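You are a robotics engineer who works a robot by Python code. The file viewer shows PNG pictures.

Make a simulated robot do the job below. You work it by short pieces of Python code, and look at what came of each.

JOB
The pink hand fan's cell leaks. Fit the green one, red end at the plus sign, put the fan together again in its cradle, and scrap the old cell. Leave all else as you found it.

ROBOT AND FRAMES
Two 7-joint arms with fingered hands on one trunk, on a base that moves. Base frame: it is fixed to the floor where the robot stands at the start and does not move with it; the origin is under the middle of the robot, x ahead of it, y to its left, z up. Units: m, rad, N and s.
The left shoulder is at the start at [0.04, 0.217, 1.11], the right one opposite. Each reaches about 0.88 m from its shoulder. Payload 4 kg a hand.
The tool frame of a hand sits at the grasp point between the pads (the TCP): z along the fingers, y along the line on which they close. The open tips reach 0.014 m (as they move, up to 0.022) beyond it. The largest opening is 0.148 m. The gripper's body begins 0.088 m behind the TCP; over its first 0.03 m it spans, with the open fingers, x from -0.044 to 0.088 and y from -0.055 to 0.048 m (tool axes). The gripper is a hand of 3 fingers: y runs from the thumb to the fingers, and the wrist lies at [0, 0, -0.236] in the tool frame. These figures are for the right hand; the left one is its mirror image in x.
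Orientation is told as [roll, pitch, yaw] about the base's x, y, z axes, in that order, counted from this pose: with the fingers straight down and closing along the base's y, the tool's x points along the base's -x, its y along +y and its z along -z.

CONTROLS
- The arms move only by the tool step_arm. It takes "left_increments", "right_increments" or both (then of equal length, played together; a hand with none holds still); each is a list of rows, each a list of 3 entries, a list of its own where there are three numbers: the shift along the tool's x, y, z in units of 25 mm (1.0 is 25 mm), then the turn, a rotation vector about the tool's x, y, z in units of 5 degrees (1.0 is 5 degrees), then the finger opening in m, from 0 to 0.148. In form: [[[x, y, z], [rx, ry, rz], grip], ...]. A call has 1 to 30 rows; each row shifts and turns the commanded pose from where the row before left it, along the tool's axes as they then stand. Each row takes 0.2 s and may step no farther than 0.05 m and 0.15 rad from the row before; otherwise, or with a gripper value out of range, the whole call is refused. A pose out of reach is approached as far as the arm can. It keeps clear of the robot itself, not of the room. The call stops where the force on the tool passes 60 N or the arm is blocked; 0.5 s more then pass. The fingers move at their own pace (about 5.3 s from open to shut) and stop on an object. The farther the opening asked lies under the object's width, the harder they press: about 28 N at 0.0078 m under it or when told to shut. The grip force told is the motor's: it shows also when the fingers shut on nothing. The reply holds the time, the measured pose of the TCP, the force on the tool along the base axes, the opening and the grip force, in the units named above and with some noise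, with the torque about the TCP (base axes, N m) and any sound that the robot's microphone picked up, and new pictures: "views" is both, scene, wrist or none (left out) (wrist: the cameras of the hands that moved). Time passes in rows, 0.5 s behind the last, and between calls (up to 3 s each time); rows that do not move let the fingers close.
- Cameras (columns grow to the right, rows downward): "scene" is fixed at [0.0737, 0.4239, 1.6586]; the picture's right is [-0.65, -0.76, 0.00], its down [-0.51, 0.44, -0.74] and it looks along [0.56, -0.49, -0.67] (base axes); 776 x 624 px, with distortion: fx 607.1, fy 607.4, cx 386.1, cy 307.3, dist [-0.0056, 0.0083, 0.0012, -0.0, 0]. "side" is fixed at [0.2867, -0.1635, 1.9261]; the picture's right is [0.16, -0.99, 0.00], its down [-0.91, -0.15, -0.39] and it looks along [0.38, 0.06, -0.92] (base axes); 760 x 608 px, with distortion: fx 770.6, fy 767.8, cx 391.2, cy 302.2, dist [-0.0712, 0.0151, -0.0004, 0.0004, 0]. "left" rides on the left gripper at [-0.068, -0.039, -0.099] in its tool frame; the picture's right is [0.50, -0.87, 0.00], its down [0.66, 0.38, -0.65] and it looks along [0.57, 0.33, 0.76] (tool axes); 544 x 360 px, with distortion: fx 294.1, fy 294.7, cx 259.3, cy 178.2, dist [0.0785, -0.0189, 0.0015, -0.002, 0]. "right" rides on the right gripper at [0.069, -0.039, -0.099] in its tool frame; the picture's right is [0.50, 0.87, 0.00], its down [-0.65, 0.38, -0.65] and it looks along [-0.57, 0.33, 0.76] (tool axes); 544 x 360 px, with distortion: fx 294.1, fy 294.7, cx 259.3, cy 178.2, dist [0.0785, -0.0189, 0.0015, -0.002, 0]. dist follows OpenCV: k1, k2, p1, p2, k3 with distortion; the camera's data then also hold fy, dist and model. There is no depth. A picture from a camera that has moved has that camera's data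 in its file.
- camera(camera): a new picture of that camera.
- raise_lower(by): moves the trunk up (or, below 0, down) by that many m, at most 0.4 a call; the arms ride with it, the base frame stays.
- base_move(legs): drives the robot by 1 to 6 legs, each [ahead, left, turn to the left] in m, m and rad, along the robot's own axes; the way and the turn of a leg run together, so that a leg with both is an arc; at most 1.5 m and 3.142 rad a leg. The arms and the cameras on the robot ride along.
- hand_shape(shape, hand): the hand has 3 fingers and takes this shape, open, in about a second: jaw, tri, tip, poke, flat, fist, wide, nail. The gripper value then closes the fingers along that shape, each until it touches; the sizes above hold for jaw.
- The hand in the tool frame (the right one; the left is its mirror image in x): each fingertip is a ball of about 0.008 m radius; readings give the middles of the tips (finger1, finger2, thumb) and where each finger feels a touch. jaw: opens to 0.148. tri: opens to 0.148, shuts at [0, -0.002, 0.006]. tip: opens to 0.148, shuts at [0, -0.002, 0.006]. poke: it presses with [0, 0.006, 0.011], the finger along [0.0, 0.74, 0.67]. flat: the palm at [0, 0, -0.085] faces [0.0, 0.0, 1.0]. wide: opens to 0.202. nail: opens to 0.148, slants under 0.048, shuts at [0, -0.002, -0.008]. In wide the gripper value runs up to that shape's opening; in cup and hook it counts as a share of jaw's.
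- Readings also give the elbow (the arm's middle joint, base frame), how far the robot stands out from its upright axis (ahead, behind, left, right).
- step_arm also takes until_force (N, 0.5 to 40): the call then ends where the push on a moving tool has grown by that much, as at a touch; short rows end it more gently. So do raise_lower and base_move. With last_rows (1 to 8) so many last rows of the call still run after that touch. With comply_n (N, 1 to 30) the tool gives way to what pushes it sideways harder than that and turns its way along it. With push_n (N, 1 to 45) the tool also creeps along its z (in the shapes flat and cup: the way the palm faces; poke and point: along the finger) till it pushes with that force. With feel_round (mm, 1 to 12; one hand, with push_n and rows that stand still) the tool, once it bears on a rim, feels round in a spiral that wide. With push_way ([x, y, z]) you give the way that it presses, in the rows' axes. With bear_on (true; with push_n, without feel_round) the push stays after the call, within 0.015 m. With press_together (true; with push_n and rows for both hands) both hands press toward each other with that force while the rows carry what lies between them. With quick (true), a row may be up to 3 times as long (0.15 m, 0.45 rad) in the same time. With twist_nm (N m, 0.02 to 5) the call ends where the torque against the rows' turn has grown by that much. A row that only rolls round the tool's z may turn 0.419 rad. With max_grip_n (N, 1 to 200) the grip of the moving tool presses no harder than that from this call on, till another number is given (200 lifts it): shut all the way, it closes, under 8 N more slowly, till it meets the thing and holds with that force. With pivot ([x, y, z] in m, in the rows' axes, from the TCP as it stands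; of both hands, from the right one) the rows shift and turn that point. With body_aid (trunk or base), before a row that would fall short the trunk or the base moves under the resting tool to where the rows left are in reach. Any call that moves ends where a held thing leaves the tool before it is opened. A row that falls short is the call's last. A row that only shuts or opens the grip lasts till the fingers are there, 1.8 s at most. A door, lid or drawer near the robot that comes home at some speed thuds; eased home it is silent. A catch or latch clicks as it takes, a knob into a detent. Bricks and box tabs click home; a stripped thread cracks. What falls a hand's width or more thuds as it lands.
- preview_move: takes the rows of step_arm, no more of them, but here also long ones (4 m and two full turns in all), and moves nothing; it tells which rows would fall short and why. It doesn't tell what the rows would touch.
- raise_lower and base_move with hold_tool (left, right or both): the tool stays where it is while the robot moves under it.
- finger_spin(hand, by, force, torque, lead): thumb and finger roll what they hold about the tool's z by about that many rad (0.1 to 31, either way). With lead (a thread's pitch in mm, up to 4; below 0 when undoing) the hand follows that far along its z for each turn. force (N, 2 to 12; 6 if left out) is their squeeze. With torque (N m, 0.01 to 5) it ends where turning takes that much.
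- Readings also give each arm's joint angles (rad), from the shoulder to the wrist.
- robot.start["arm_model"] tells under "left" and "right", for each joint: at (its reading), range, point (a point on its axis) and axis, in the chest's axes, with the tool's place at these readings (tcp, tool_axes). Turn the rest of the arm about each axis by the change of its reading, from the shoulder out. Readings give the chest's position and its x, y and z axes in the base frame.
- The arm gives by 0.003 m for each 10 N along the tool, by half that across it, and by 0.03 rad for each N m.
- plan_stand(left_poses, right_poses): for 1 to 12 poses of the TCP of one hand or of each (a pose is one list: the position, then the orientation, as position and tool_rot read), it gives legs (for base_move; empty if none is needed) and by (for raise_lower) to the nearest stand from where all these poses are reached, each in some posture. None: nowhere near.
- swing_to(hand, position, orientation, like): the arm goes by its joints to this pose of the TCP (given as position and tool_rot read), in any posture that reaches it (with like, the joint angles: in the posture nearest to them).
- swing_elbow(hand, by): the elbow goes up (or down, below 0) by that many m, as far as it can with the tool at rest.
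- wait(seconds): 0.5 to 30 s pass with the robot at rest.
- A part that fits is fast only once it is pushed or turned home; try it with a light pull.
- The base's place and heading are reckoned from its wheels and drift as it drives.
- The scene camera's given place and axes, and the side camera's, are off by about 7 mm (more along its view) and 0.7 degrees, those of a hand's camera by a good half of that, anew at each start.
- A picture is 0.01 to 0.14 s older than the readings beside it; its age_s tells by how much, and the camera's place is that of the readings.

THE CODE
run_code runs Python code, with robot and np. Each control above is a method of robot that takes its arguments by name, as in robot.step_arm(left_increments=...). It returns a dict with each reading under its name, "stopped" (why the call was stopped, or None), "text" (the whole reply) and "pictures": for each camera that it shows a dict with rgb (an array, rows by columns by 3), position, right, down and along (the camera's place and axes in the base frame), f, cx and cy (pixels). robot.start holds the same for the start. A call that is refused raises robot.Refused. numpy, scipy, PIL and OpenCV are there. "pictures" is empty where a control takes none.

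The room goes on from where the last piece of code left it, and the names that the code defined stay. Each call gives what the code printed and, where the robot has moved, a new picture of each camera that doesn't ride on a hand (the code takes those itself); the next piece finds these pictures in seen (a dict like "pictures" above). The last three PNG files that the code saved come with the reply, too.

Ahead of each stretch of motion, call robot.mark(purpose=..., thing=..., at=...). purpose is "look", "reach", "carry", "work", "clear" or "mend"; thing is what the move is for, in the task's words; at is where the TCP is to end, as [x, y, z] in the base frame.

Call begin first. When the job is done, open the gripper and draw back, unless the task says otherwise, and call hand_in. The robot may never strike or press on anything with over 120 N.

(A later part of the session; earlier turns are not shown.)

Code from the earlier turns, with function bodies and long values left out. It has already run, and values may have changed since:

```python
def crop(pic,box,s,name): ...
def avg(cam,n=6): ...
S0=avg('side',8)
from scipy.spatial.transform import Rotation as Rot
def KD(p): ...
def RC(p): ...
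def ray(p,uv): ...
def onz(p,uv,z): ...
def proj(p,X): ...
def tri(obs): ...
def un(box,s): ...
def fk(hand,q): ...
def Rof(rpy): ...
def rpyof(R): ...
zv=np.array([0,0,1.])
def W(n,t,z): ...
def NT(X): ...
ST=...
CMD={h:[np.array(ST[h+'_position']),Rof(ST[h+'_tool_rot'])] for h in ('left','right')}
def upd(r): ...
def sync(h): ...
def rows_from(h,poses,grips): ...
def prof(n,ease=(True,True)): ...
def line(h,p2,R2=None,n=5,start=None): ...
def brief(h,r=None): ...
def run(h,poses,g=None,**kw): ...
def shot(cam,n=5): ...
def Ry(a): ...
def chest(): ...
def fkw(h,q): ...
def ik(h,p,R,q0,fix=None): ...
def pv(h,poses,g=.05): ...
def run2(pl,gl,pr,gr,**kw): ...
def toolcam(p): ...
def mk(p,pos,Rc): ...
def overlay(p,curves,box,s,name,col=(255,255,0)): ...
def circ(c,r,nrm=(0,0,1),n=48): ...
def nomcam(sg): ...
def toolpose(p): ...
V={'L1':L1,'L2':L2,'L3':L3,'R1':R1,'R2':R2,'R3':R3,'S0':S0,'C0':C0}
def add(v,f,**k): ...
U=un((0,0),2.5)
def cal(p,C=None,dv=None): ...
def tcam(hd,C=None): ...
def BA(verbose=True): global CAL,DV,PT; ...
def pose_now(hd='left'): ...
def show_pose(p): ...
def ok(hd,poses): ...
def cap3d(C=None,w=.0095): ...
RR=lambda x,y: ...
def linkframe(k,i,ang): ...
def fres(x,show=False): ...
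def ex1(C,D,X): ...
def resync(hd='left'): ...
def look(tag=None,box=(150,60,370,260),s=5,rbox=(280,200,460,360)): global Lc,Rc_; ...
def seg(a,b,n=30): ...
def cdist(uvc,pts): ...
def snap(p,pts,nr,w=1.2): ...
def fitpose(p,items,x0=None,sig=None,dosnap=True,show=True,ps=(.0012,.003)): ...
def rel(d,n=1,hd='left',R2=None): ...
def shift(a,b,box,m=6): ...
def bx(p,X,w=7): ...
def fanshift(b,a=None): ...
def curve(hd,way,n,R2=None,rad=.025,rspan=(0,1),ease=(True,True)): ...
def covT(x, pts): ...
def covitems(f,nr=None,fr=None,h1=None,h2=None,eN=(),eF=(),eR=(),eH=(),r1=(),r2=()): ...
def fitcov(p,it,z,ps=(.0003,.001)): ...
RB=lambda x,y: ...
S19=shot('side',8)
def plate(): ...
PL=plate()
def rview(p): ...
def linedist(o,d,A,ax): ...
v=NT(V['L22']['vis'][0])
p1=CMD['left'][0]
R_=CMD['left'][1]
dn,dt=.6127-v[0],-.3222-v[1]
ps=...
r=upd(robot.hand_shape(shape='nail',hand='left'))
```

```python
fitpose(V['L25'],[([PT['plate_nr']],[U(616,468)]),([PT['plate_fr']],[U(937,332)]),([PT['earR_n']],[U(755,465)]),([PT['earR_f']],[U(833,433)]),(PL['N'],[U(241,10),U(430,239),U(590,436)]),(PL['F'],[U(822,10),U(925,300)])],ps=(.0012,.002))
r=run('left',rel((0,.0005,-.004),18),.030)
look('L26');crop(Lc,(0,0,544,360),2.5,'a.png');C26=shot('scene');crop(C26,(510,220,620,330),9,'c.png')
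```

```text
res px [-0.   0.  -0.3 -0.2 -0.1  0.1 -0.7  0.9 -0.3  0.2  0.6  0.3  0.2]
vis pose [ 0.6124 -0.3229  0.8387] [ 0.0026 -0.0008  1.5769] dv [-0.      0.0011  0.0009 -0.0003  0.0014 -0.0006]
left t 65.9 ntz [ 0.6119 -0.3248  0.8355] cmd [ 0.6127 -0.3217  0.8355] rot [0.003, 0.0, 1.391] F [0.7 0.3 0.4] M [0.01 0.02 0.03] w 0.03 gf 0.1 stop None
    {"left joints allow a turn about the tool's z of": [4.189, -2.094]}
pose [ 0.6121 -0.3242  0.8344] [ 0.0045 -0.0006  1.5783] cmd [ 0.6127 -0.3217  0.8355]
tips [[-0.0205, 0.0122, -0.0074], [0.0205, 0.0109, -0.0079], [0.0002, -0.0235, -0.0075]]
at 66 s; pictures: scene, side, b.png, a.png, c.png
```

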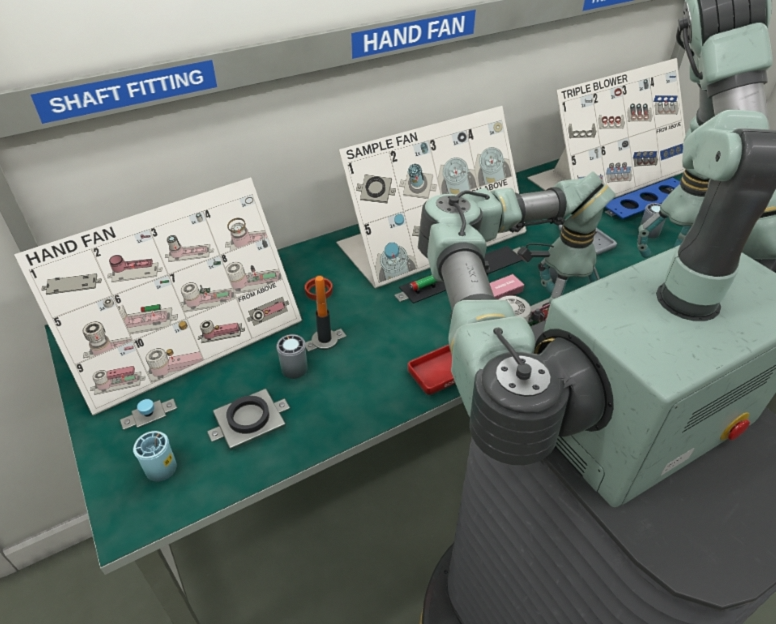

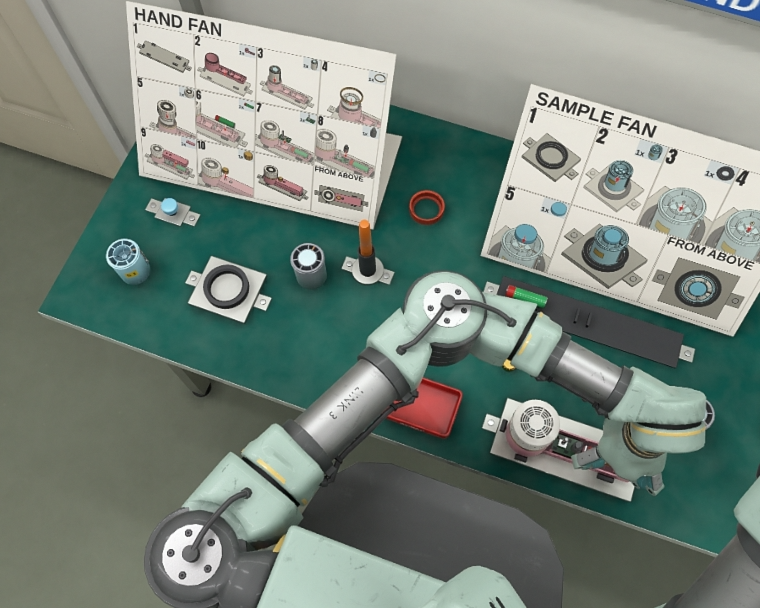

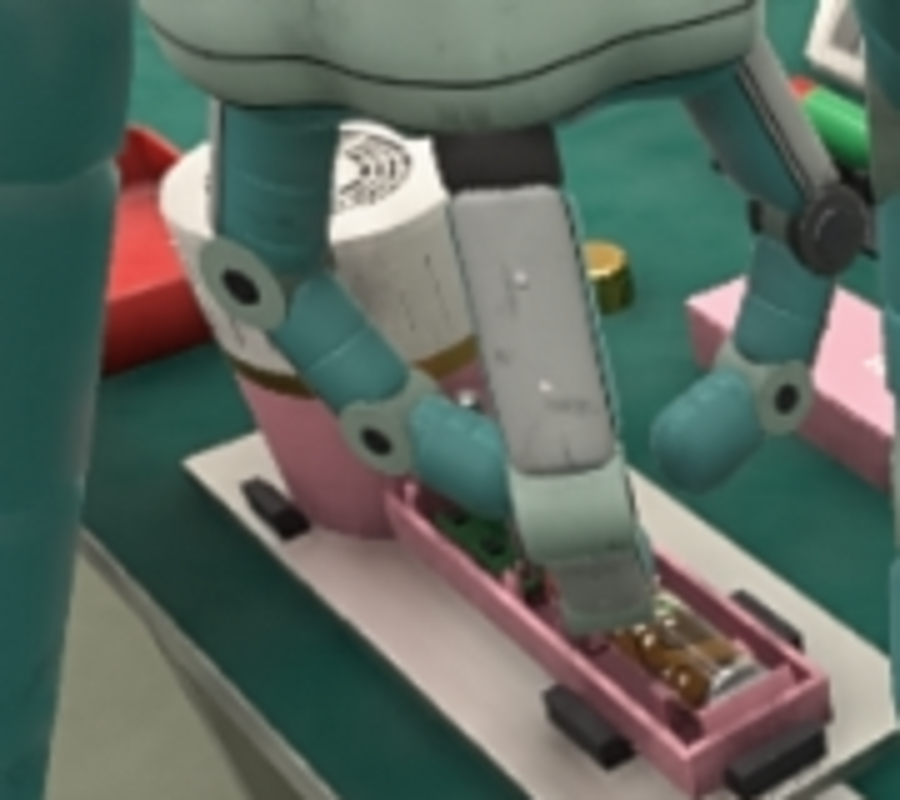

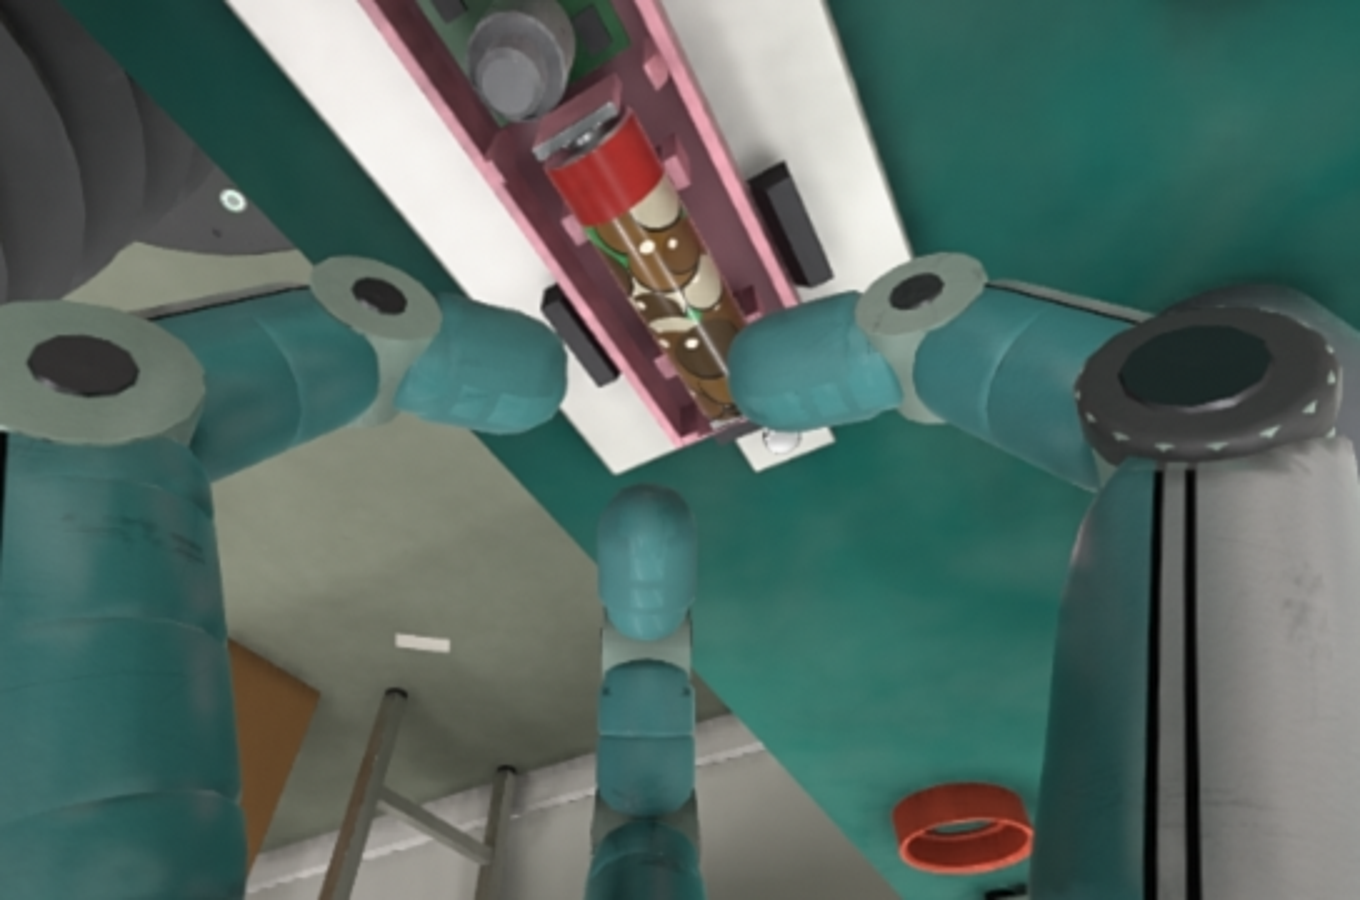

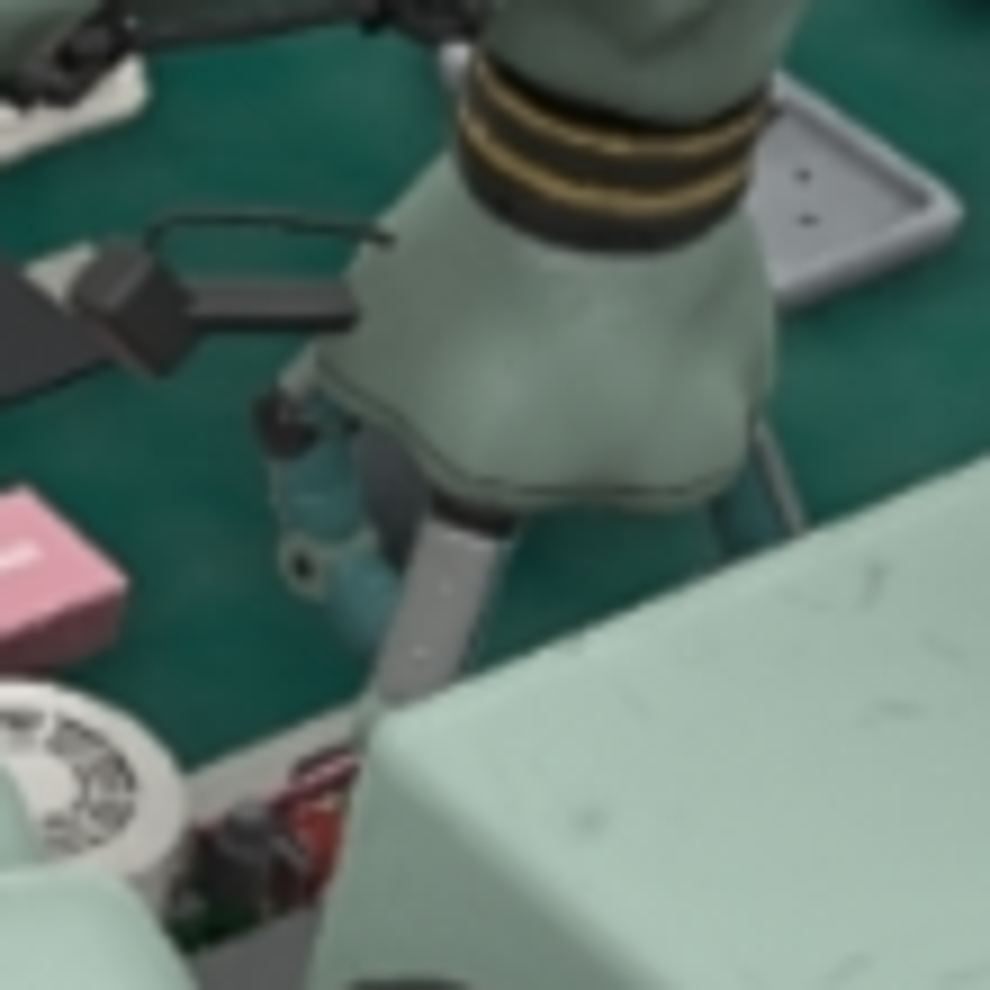

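```python
CMD['left'][0]=W(.6124,-.3228,.835)
ps=line('left',W(.6122,-.3225,.812),None,4)
r=run('left',ok('left',ps+line('left',W(.6122,-.3225,.797),None,6,start=ps[-1])),.033,until_force=4)
look('L27');crop(Lc,(0,0,544,360),2.5,'a.png')
```

```text
left t 68.8 ntz [ 0.6116 -0.323   0.8024] cmd [ 0.6122 -0.3225  0.797 ] rot [0.003, 0.0, 1.391] F [-0.5 -0.7 -0.2] M [ 0.04 -0.    0.01] w 0.0333 gf 0.0 stop stopped in row 10 (left hand): the force on the tool changed by as much as was asked; the commanded pose now lies on the row's line, as far along as the tool got
    {'left_touch': [[-0.0156, 0.012, -0.0002], None, None], "left joints allow a turn about the tool's z of": [4.363, -2.094], 'stopped in row 10 (left hand)': "the force on the tool changed by as much as was asked; the commanded pose now lies on the row's line, as far along as the tool got"}
pose [ 0.6127 -0.324   0.8013] [ 0.0042 -0.0003  1.5793] cmd [ 0.6122 -0.3225  0.797 ]
tips [[-0.0212, 0.0125, -0.0085], [0.0209, 0.0124, -0.0075], [-0.0001, -0.0251, -0.0074]]
at 69 s; pictures: scene, side, b.png, a.png
```

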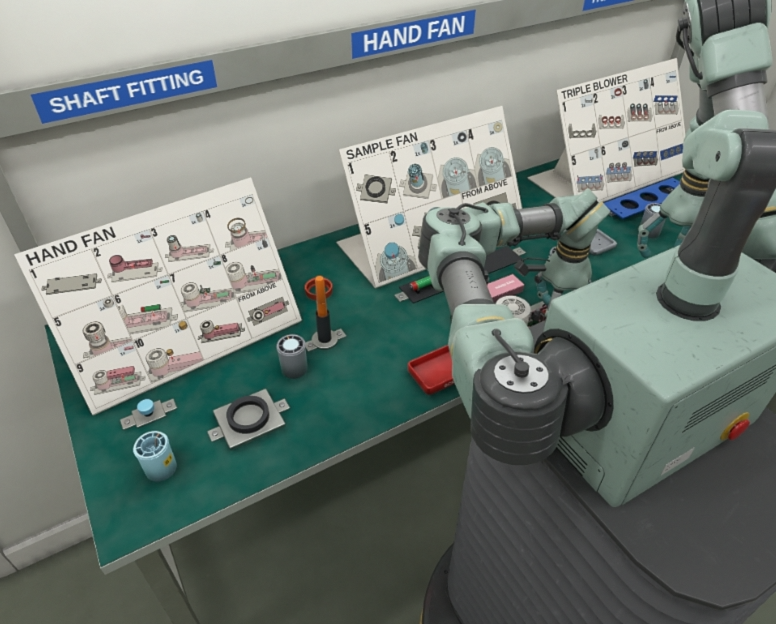

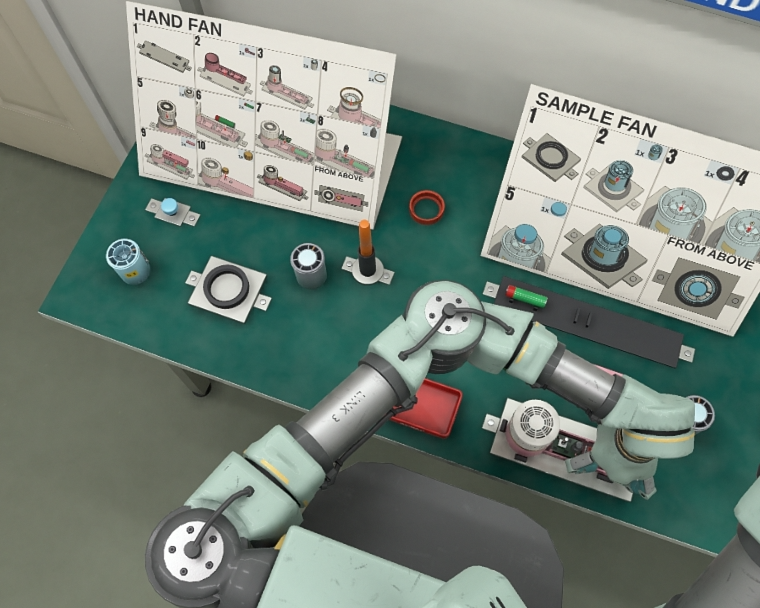

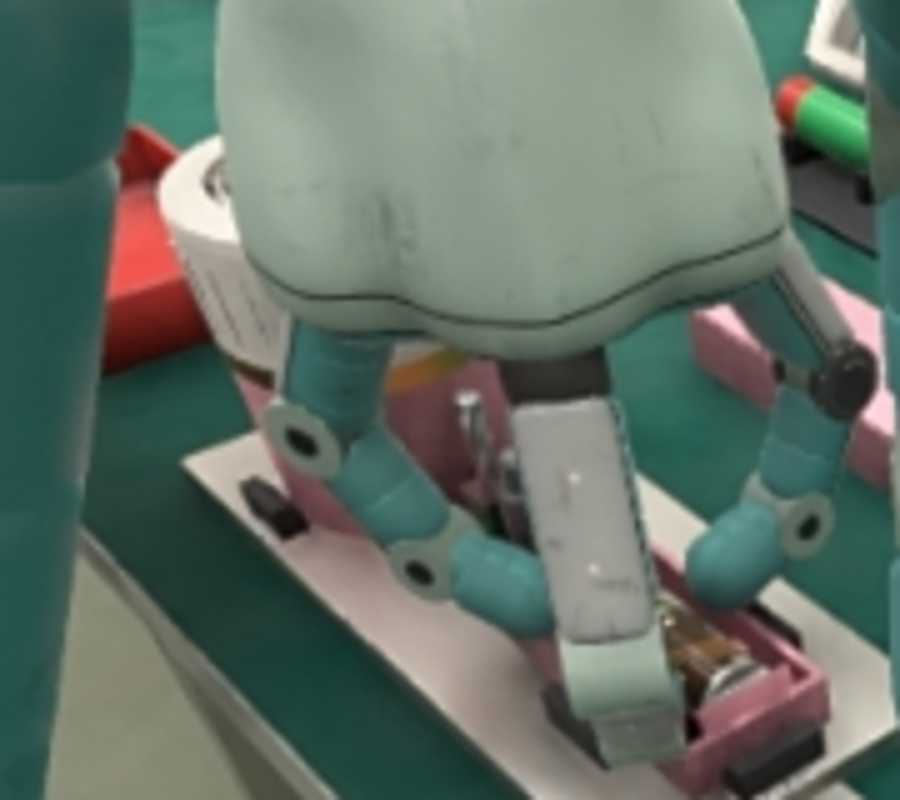

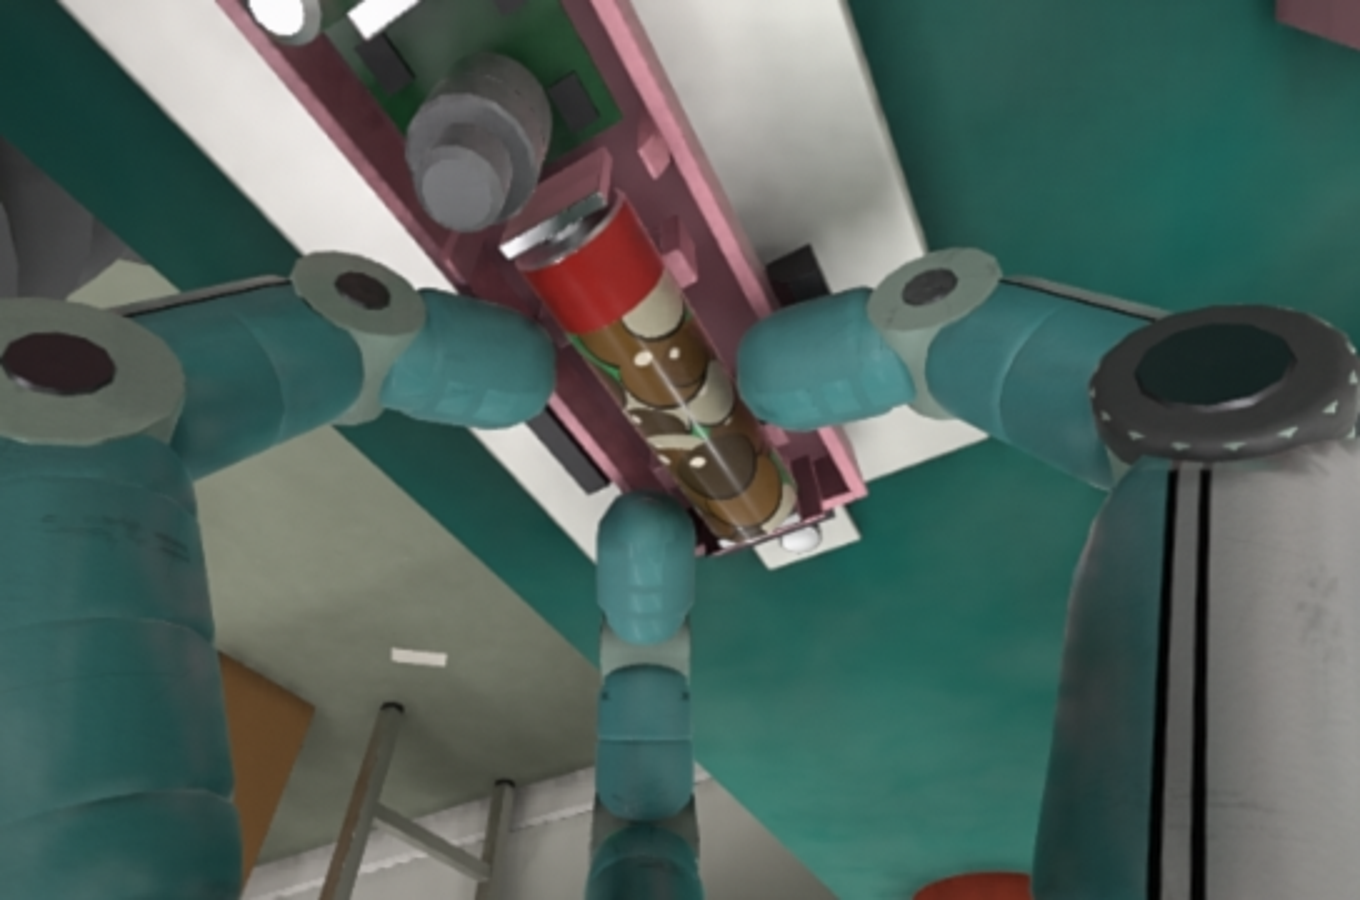

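```python
CMD['left'][0][2]=.8018
r=run('left',rel((0,0,0),4),.026,push_n=4)
print(ST['left_fingertips'])
r=run('left',rel((0,0,0),3),.0,push_n=4,max_grip_n=8)
look('L28');crop(Lc,(0,0,544,360),2.5,'a.png')
```

```text
left t 70.8 ntz [ 0.6118 -0.3231  0.8013] cmd [ 0.6122 -0.3225  0.8018] rot [0.003, 0.002, 1.391] F [ 0.  -0.6  2.7] M [0.03 0.01 0.  ] w 0.0254 gf 0.6 stop None
    {'left_mean force': [-0.18, -0.01, 3.79], 'left_touch': [[-0.0135, 0.0103, -0.0007], [0.0143, 0.0089, -0.0014], [0.0009, -0.0198, -0.0031]], 'right_mean force': [-0.06, -0.29, 0.12], "left joints allow a turn about the tool's z of": [4.363, -2.094]}
[[-0.0172, 0.0104, -0.0087], [0.0171, 0.0099, -0.009], [0.0, -0.0212, -0.0088]]
left t 71.7 ntz [ 0.6123 -0.3231  0.8013] cmd [ 0.6122 -0.3225  0.8018] rot [0.001, 0.0, 1.391] F [0.8 1.3 4.2] M [-0.04 -0.08 -0.01] w 0.0225 gf 7.6 stop None
    {'left_mean force': [0.63, 0.21, 3.33], 'left_touch': [[-0.0111, 0.0039, -0.0022], [0.0109, 0.0028, -0.0018], [-0.0031, -0.0159, -0.0015]], 'right_mean force': [0.25, 0.06, -0.29], "left joints allow a turn about the tool's z of": [4.363, -2.094]}
pose [ 0.6125 -0.3223  0.7995] [ 0.0025 -0.0009  1.579 ] cmd [ 0.6122 -0.3225  0.8018]
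tips [[-0.0127, 0.0108, -0.0095], [0.0145, 0.0102, -0.0095], [0.0005, -0.0196, -0.0091]]
at 72 s; pictures: scene, side, b.png, a.png
```

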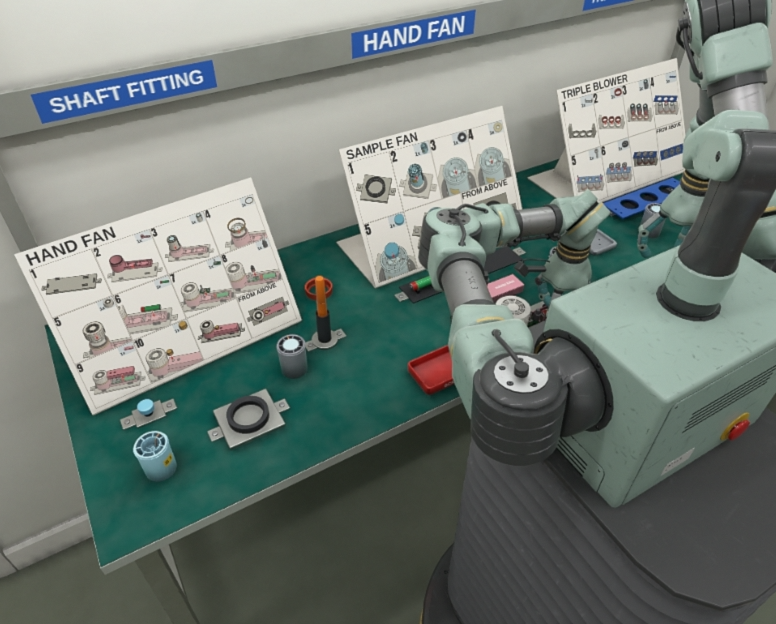

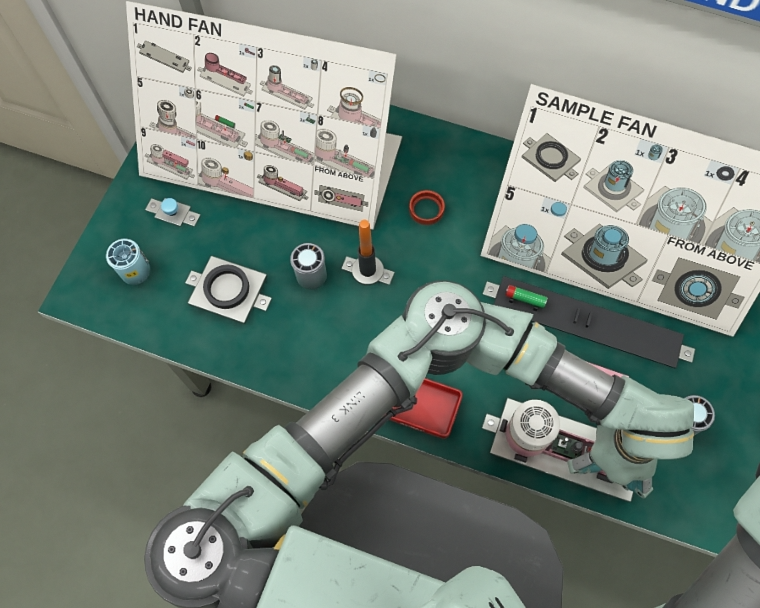

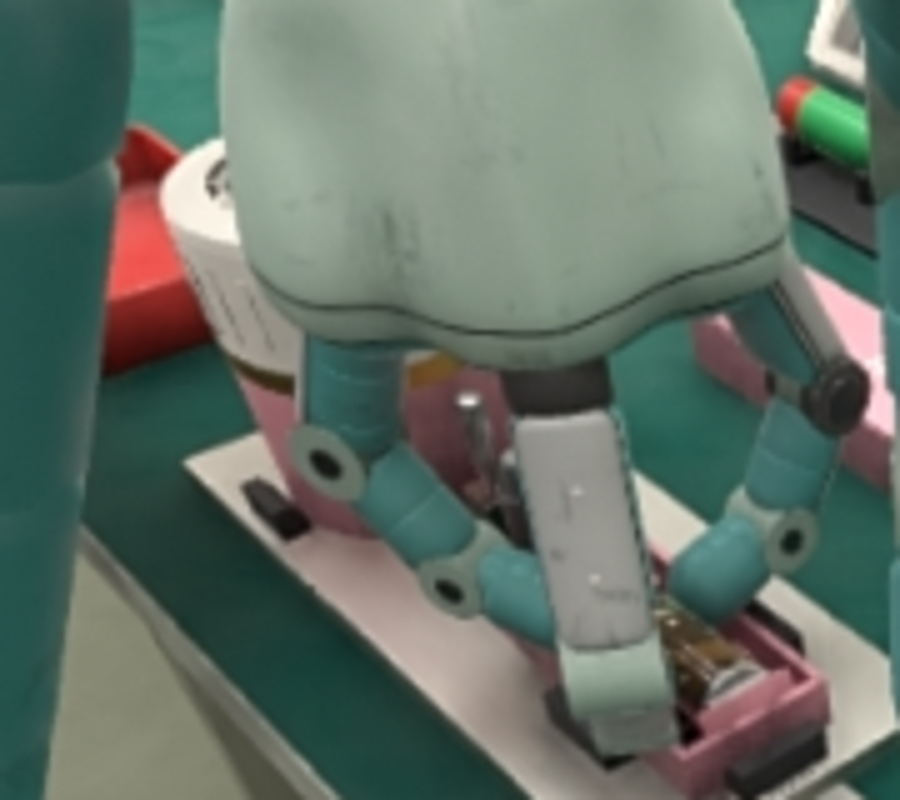

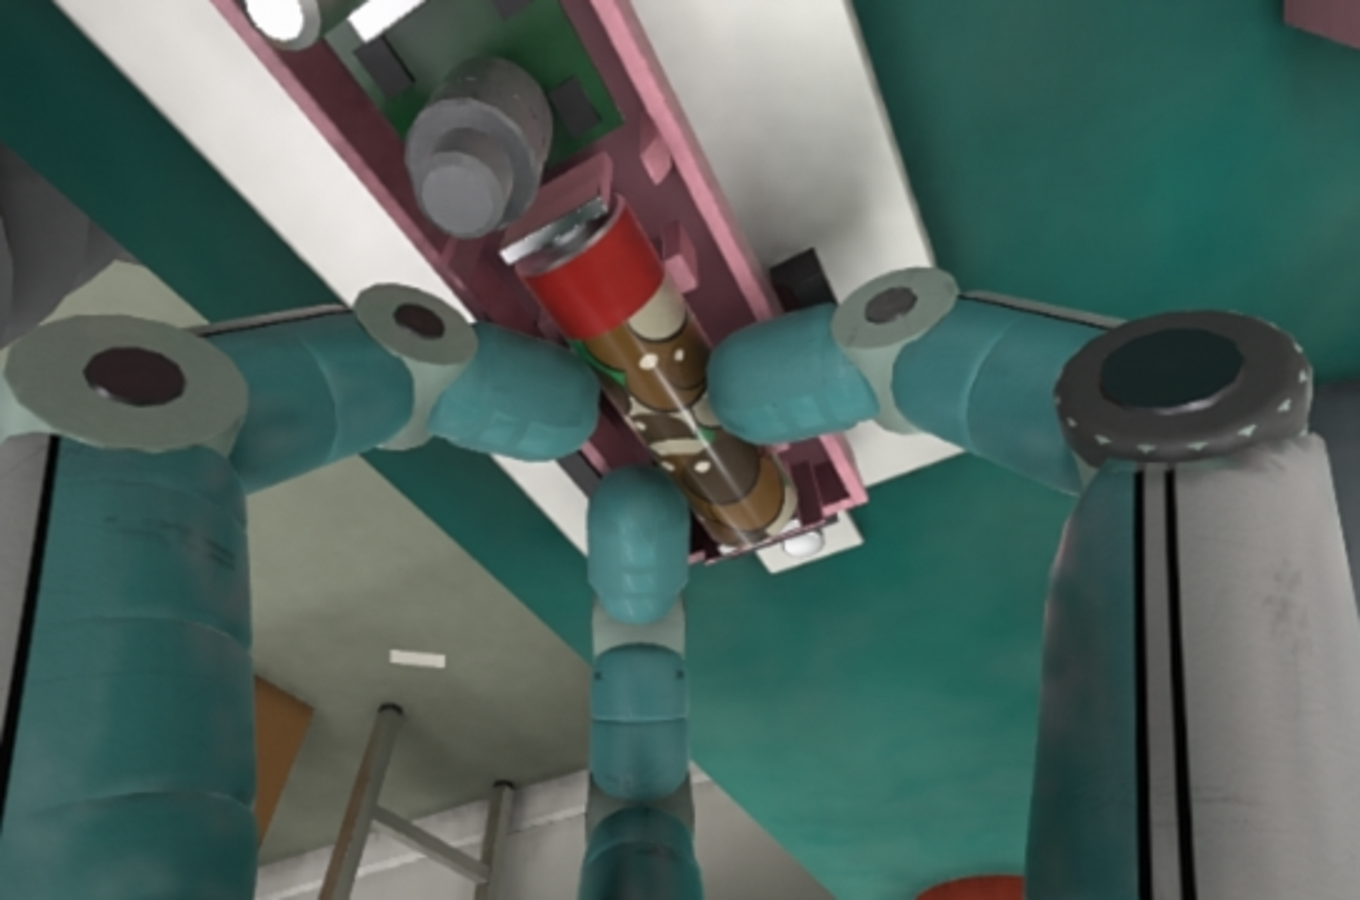

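```python
CMD['left'][0][2]=.7998
robot.mark(purpose='work',thing='old cell',at=W(.6122,-.3225,.85).tolist())
r=run('left',rel((0,0,.006),5),until_force=10)
look('L29');crop(Lc,(0,0,544,360),2.5,'a.png');S29=shot('side');print('head shift',shift(S19,S29,bx(S0,PT['head'],14)))
```

```text
left t 73.2 ntz [ 0.6121 -0.3234  0.8039] cmd [ 0.6122 -0.3225  0.8058] rot [0.003, 0.002, 1.391] F [-1.2 -0.8 -1.1] M [-0.01 -0.    0.  ] w 0.0172 gf 7.6 stop None
    {'left_touch': [[-0.0063, 0.0, -0.0049], [0.0085, 0.0023, -0.0018], [-0.0007, -0.0136, 0.0004]], "left joints allow a turn about the tool's z of": [4.363, -2.094]}
pose [ 0.6121 -0.323   0.8044] [ 0.0029 -0.0003  1.5795] cmd [ 0.6122 -0.3225  0.8058]
tips [[-0.009, 0.0067, -0.0119], [0.0109, 0.0086, -0.0092], [0.0002, -0.019, -0.0072]]
head shift (array([-0.79, -0.26]), 0.87)
at 73 s; pictures: scene, side, b.png, a.png
```

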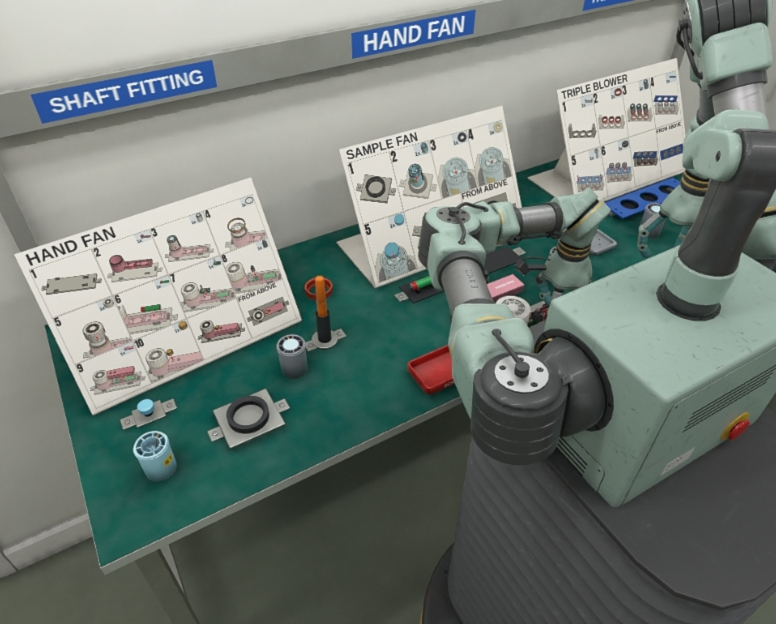

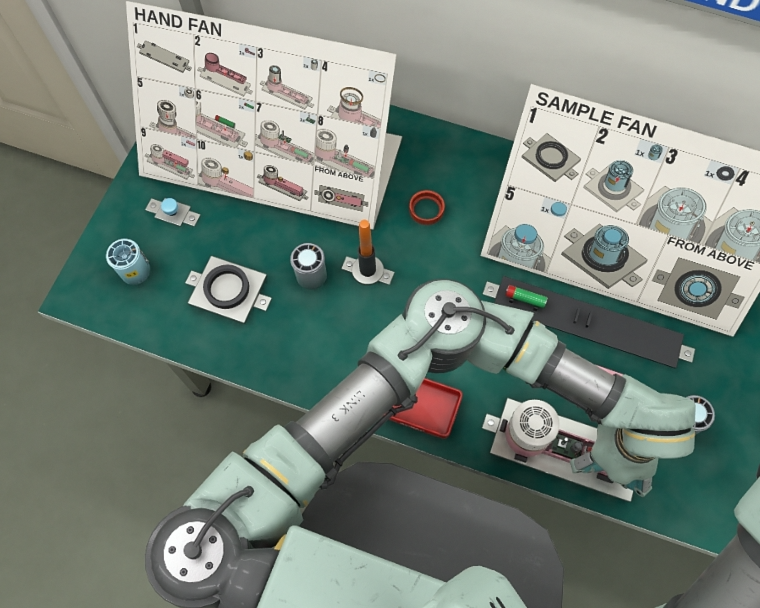

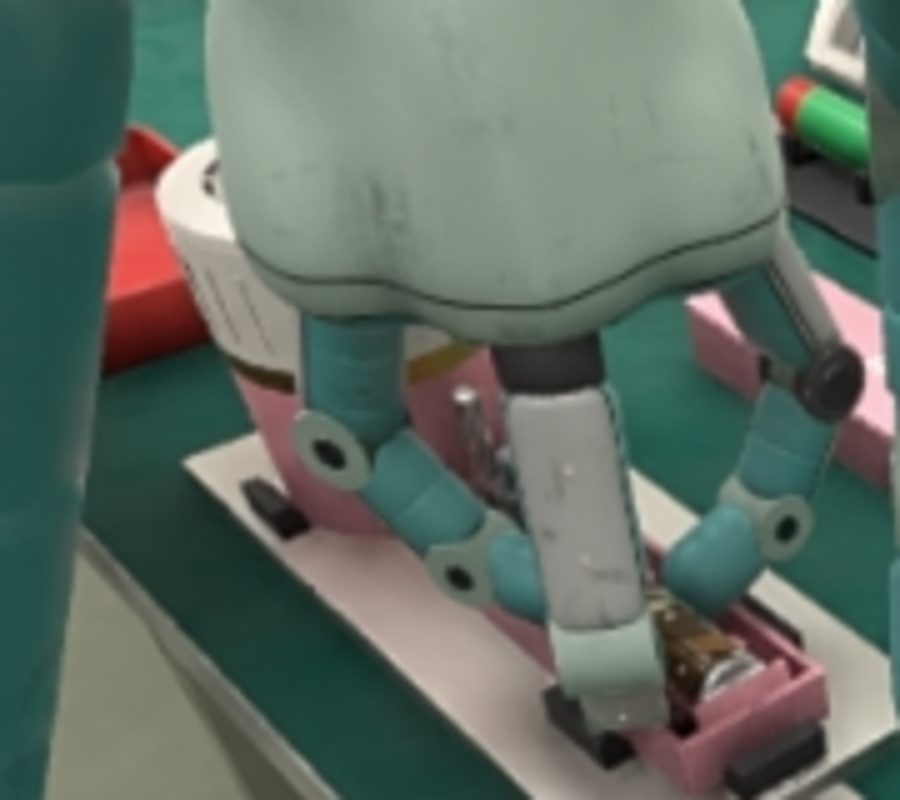

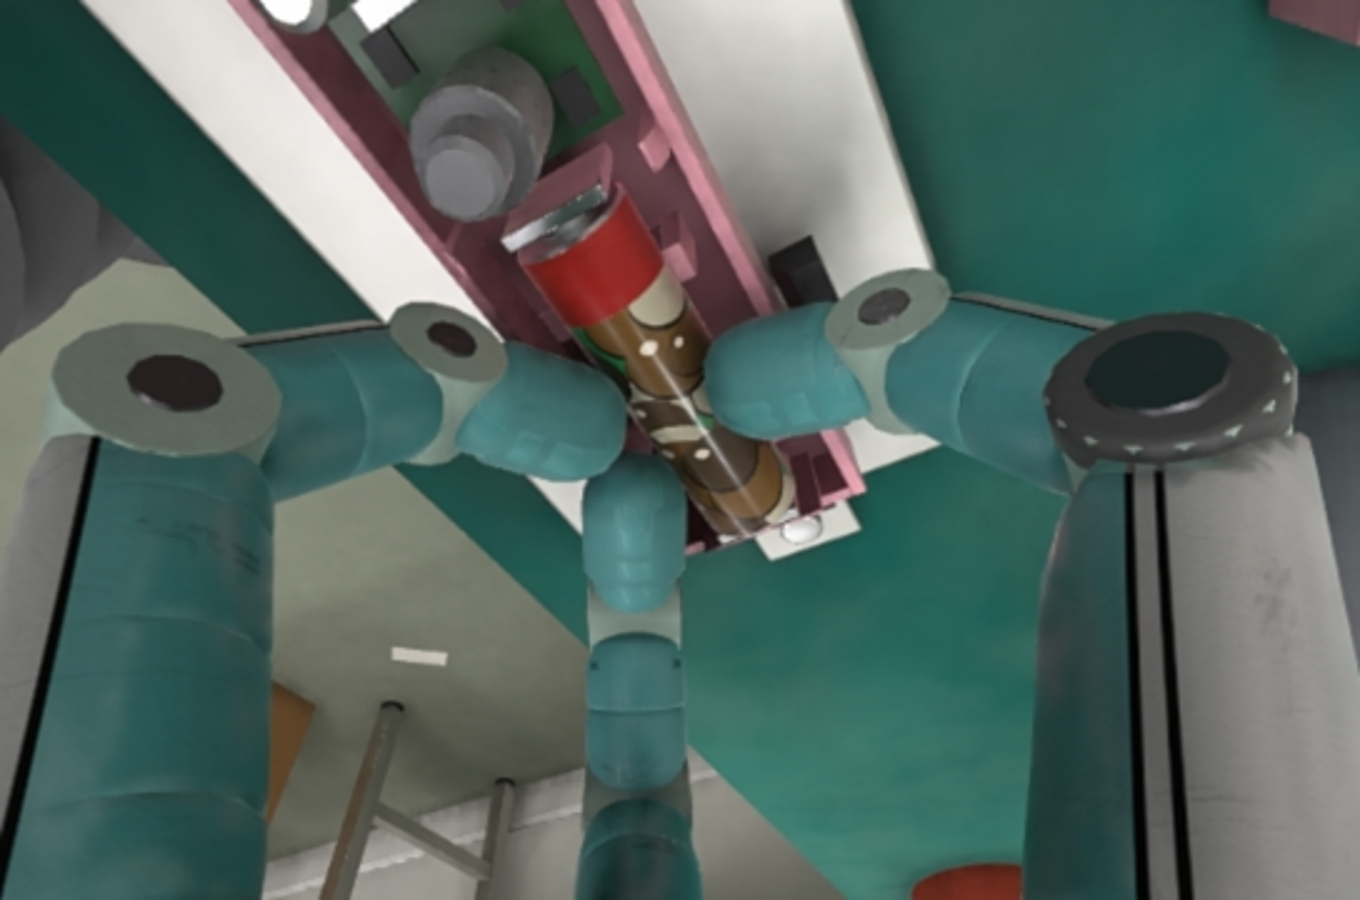

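```python
RIM={'nr':W(.5983,-.362,.801),'fr':W(.638,-.362,.801)}
def tailshift(b,a=None):
    a=a or V['L19r']
    print({k:shift(a,b,bx(a,X,6)) for k,X in list(RIM.items())+[('plate',PT['plate_nr'])]})
tailshift(V['L28r']);tailshift(V['L29r'])
def holdpose(tip,yaw,tilt):
    az=np.pi/6+yaw;d=W(np.cos(az),np.sin(az),0);R=Rot.from_rotvec(np.cross(d,zv)*tilt).as_matrix()@Ry(yaw)
    return np.array(tip)-R@np.array([-.0708,.0408,.0065]),R
resync('right')
for yaw in (.7,.85,1.0):
  for tilt in (0,.12):
    p_,Rr=holdpose(W(.6365,-.361,.8095),yaw,tilt);print(yaw,tilt,NT(p_),'thumb',NT(p_+Rr@[0,-.082,.006]),'f1',NT(p_+Rr@[.071,.041,.006]),'wrist',NT(p_+Rr@[0,0,-.236]))
    pv('right',curve('right',[p_+W(0,-.01,.045),p_],12,Rr,rspan=(0,.7)),.148)
```

```text
{'nr': (array([-0.15, -0.62]), 0.81), 'fr': (array([-0.14, -0.35]), 0.9), 'plate': (array([-0.61, -0.27]), 1.0)}
{'nr': (array([0.61, 0.16]), 0.59), 'fr': (array([0.22, 1.11]), 0.9), 'plate': (array([-0.41, -0.01]), 1.0)}
0.7 0 [ 0.6086 -0.4378  0.816 ] thumb [ 0.6615 -0.5005  0.81  ] f1 [ 0.5279 -0.4522  0.81  ] wrist [ 0.6086 -0.4378  1.052 ]
every row is in reach
0.7 0.12 [ 0.6086 -0.438   0.8062] thumb [ 0.6617 -0.4998  0.7953] f1 [ 0.5282 -0.4514  0.7953] wrist [ 0.599  -0.4646  1.0405]
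every row is in reach
0.85 0 [ 0.6204 -0.4411  0.816 ] thumb [ 0.682  -0.4952  0.81  ] f1 [ 0.5428 -0.4674  0.81  ] wrist [ 0.6204 -0.4411  1.052 ]
every row is in reach
0.85 0.12 [ 0.6204 -0.4413  0.8062] thumb [ 0.6822 -0.4944  0.7953] f1 [ 0.5429 -0.4666  0.7953] wrist [ 0.6149 -0.469   1.0405]
every row is in reach
1.0 0 [ 0.6326 -0.4426  0.816 ] thumb [ 0.7016 -0.4869  0.81  ] f1 [ 0.5597 -0.4802  0.81  ] wrist [ 0.6326 -0.4426  1.052 ]
every row is in reach
1.0 0.12 [ 0.6326 -0.4428  0.8062] thumb [ 0.7016 -0.4861  0.7953] f1 [ 0.5598 -0.4794  0.7953] wrist [ 0.6312 -0.471   1.0405]
every row is in reach
at 73 s; pictures: scene, side
```

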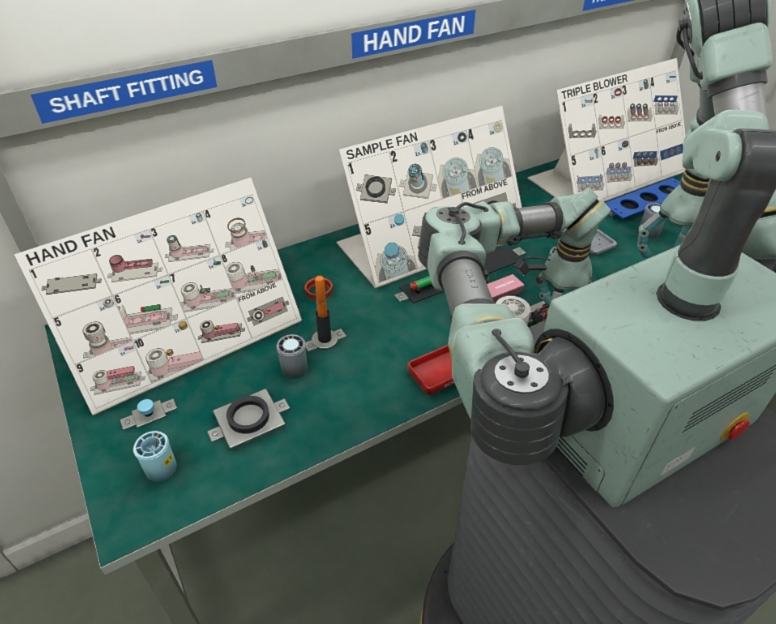

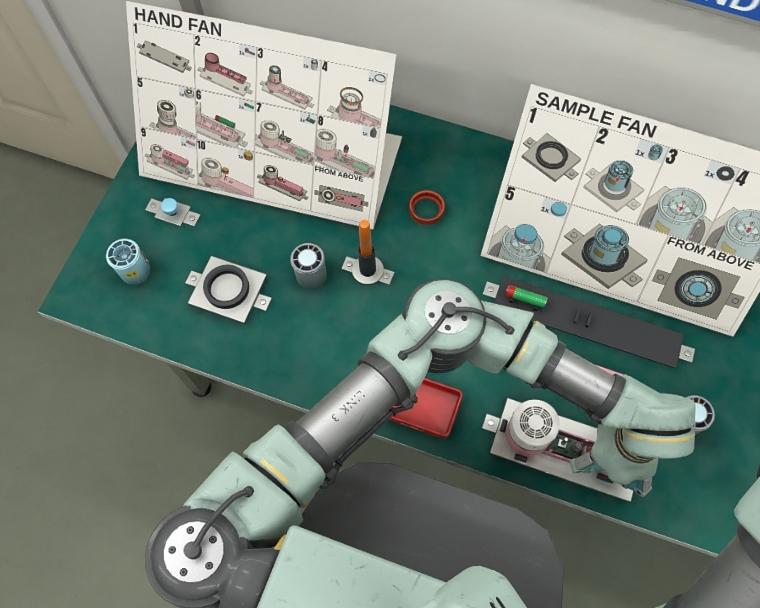

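```python
HP,HR=holdpose(W(.6365,-.361,.8095),.85,.12)
pr=curve('right',[HP+W(-.012,-.04,.025),HP+W(0,-.004,.009)],14,HR,rspan=(0,.75))
pl=rel((0,0,-.0045),3);pl+=[pl[-1]]*11
t=robot.preview_move(right_increments=rows_from('right',pr,[.148]*14),left_increments=rows_from('left',pl,[0]*14))['text'];print(t)
if t.startswith('every'):
    robot.mark(purpose='reach',thing='pink hand fan, to hold it down',at=HP.tolist())
    r=run2(pl,0.,pr,.148)
    look('L30');show_pose(Rc_);crop(Lc,(0,0,544,360),2.5,'a.png');crop(Rc_,(0,0,544,360),2.5,'b.png');print(ST['right_fingertips'])
```

```text
every row is in reach
left fingertips at the last pose, as now bent (base frame): [[0.536, -0.422, 0.813], [0.53, -0.442, 0.811], [0.56, -0.436, 0.808]]
right fingertips at the last pose, as now bent (base frame): [[0.486, -0.557, 0.806], [0.544, -0.512, 0.813], [0.554, -0.585, 0.806]]
left t 76.3 ntz [ 0.6121 -0.3241  0.8017] cmd [ 0.6122 -0.3225  0.8013] rot [0.001, 0.004, 1.391] F [ 1.6 -0.6  5.6] M [-0.02 -0.06 -0.01] w 0.0177 gf 8.1 stop None
right t 76.3 ntz [ 0.62   -0.4428  0.8146] cmd [ 0.6204 -0.4453  0.8152] rot [0.057, -0.106, 0.661] F [ 0.7 -0.3  0.4] M [-0.03 -0.01 -0.01] w 0.1481 gf 0.0 stop None
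    {'left_touch': [[-0.0059, 0.0, -0.0048], [0.0088, 0.002, -0.0023], [-0.0013, -0.0135, -0.0011]], "left joints allow a turn about the tool's z of": [4.363, -2.094], "right joints allow a turn about the tool's z of": [3.84, -1.745]}
pose [ 0.6122 -0.3231  0.8026] [0.0019 0.0013 1.5784] cmd [ 0.6122 -0.3225  0.8013]
tips [[-0.009, 0.0067, -0.0119], [0.0109, 0.0086, -0.0092], [0.0002, -0.019, -0.0072]]
pose [ 0.6197 -0.4439  0.8155] [ 0.0558 -0.1036  0.85  ] cmd [ 0.6204 -0.4453  0.8152]
[[0.0709, 0.0408, 0.0063], [-0.0707, 0.0408, 0.006], [0.0003, -0.0818, 0.0059]]
at 76 s; pictures: scene, side, a.png, b.png
```

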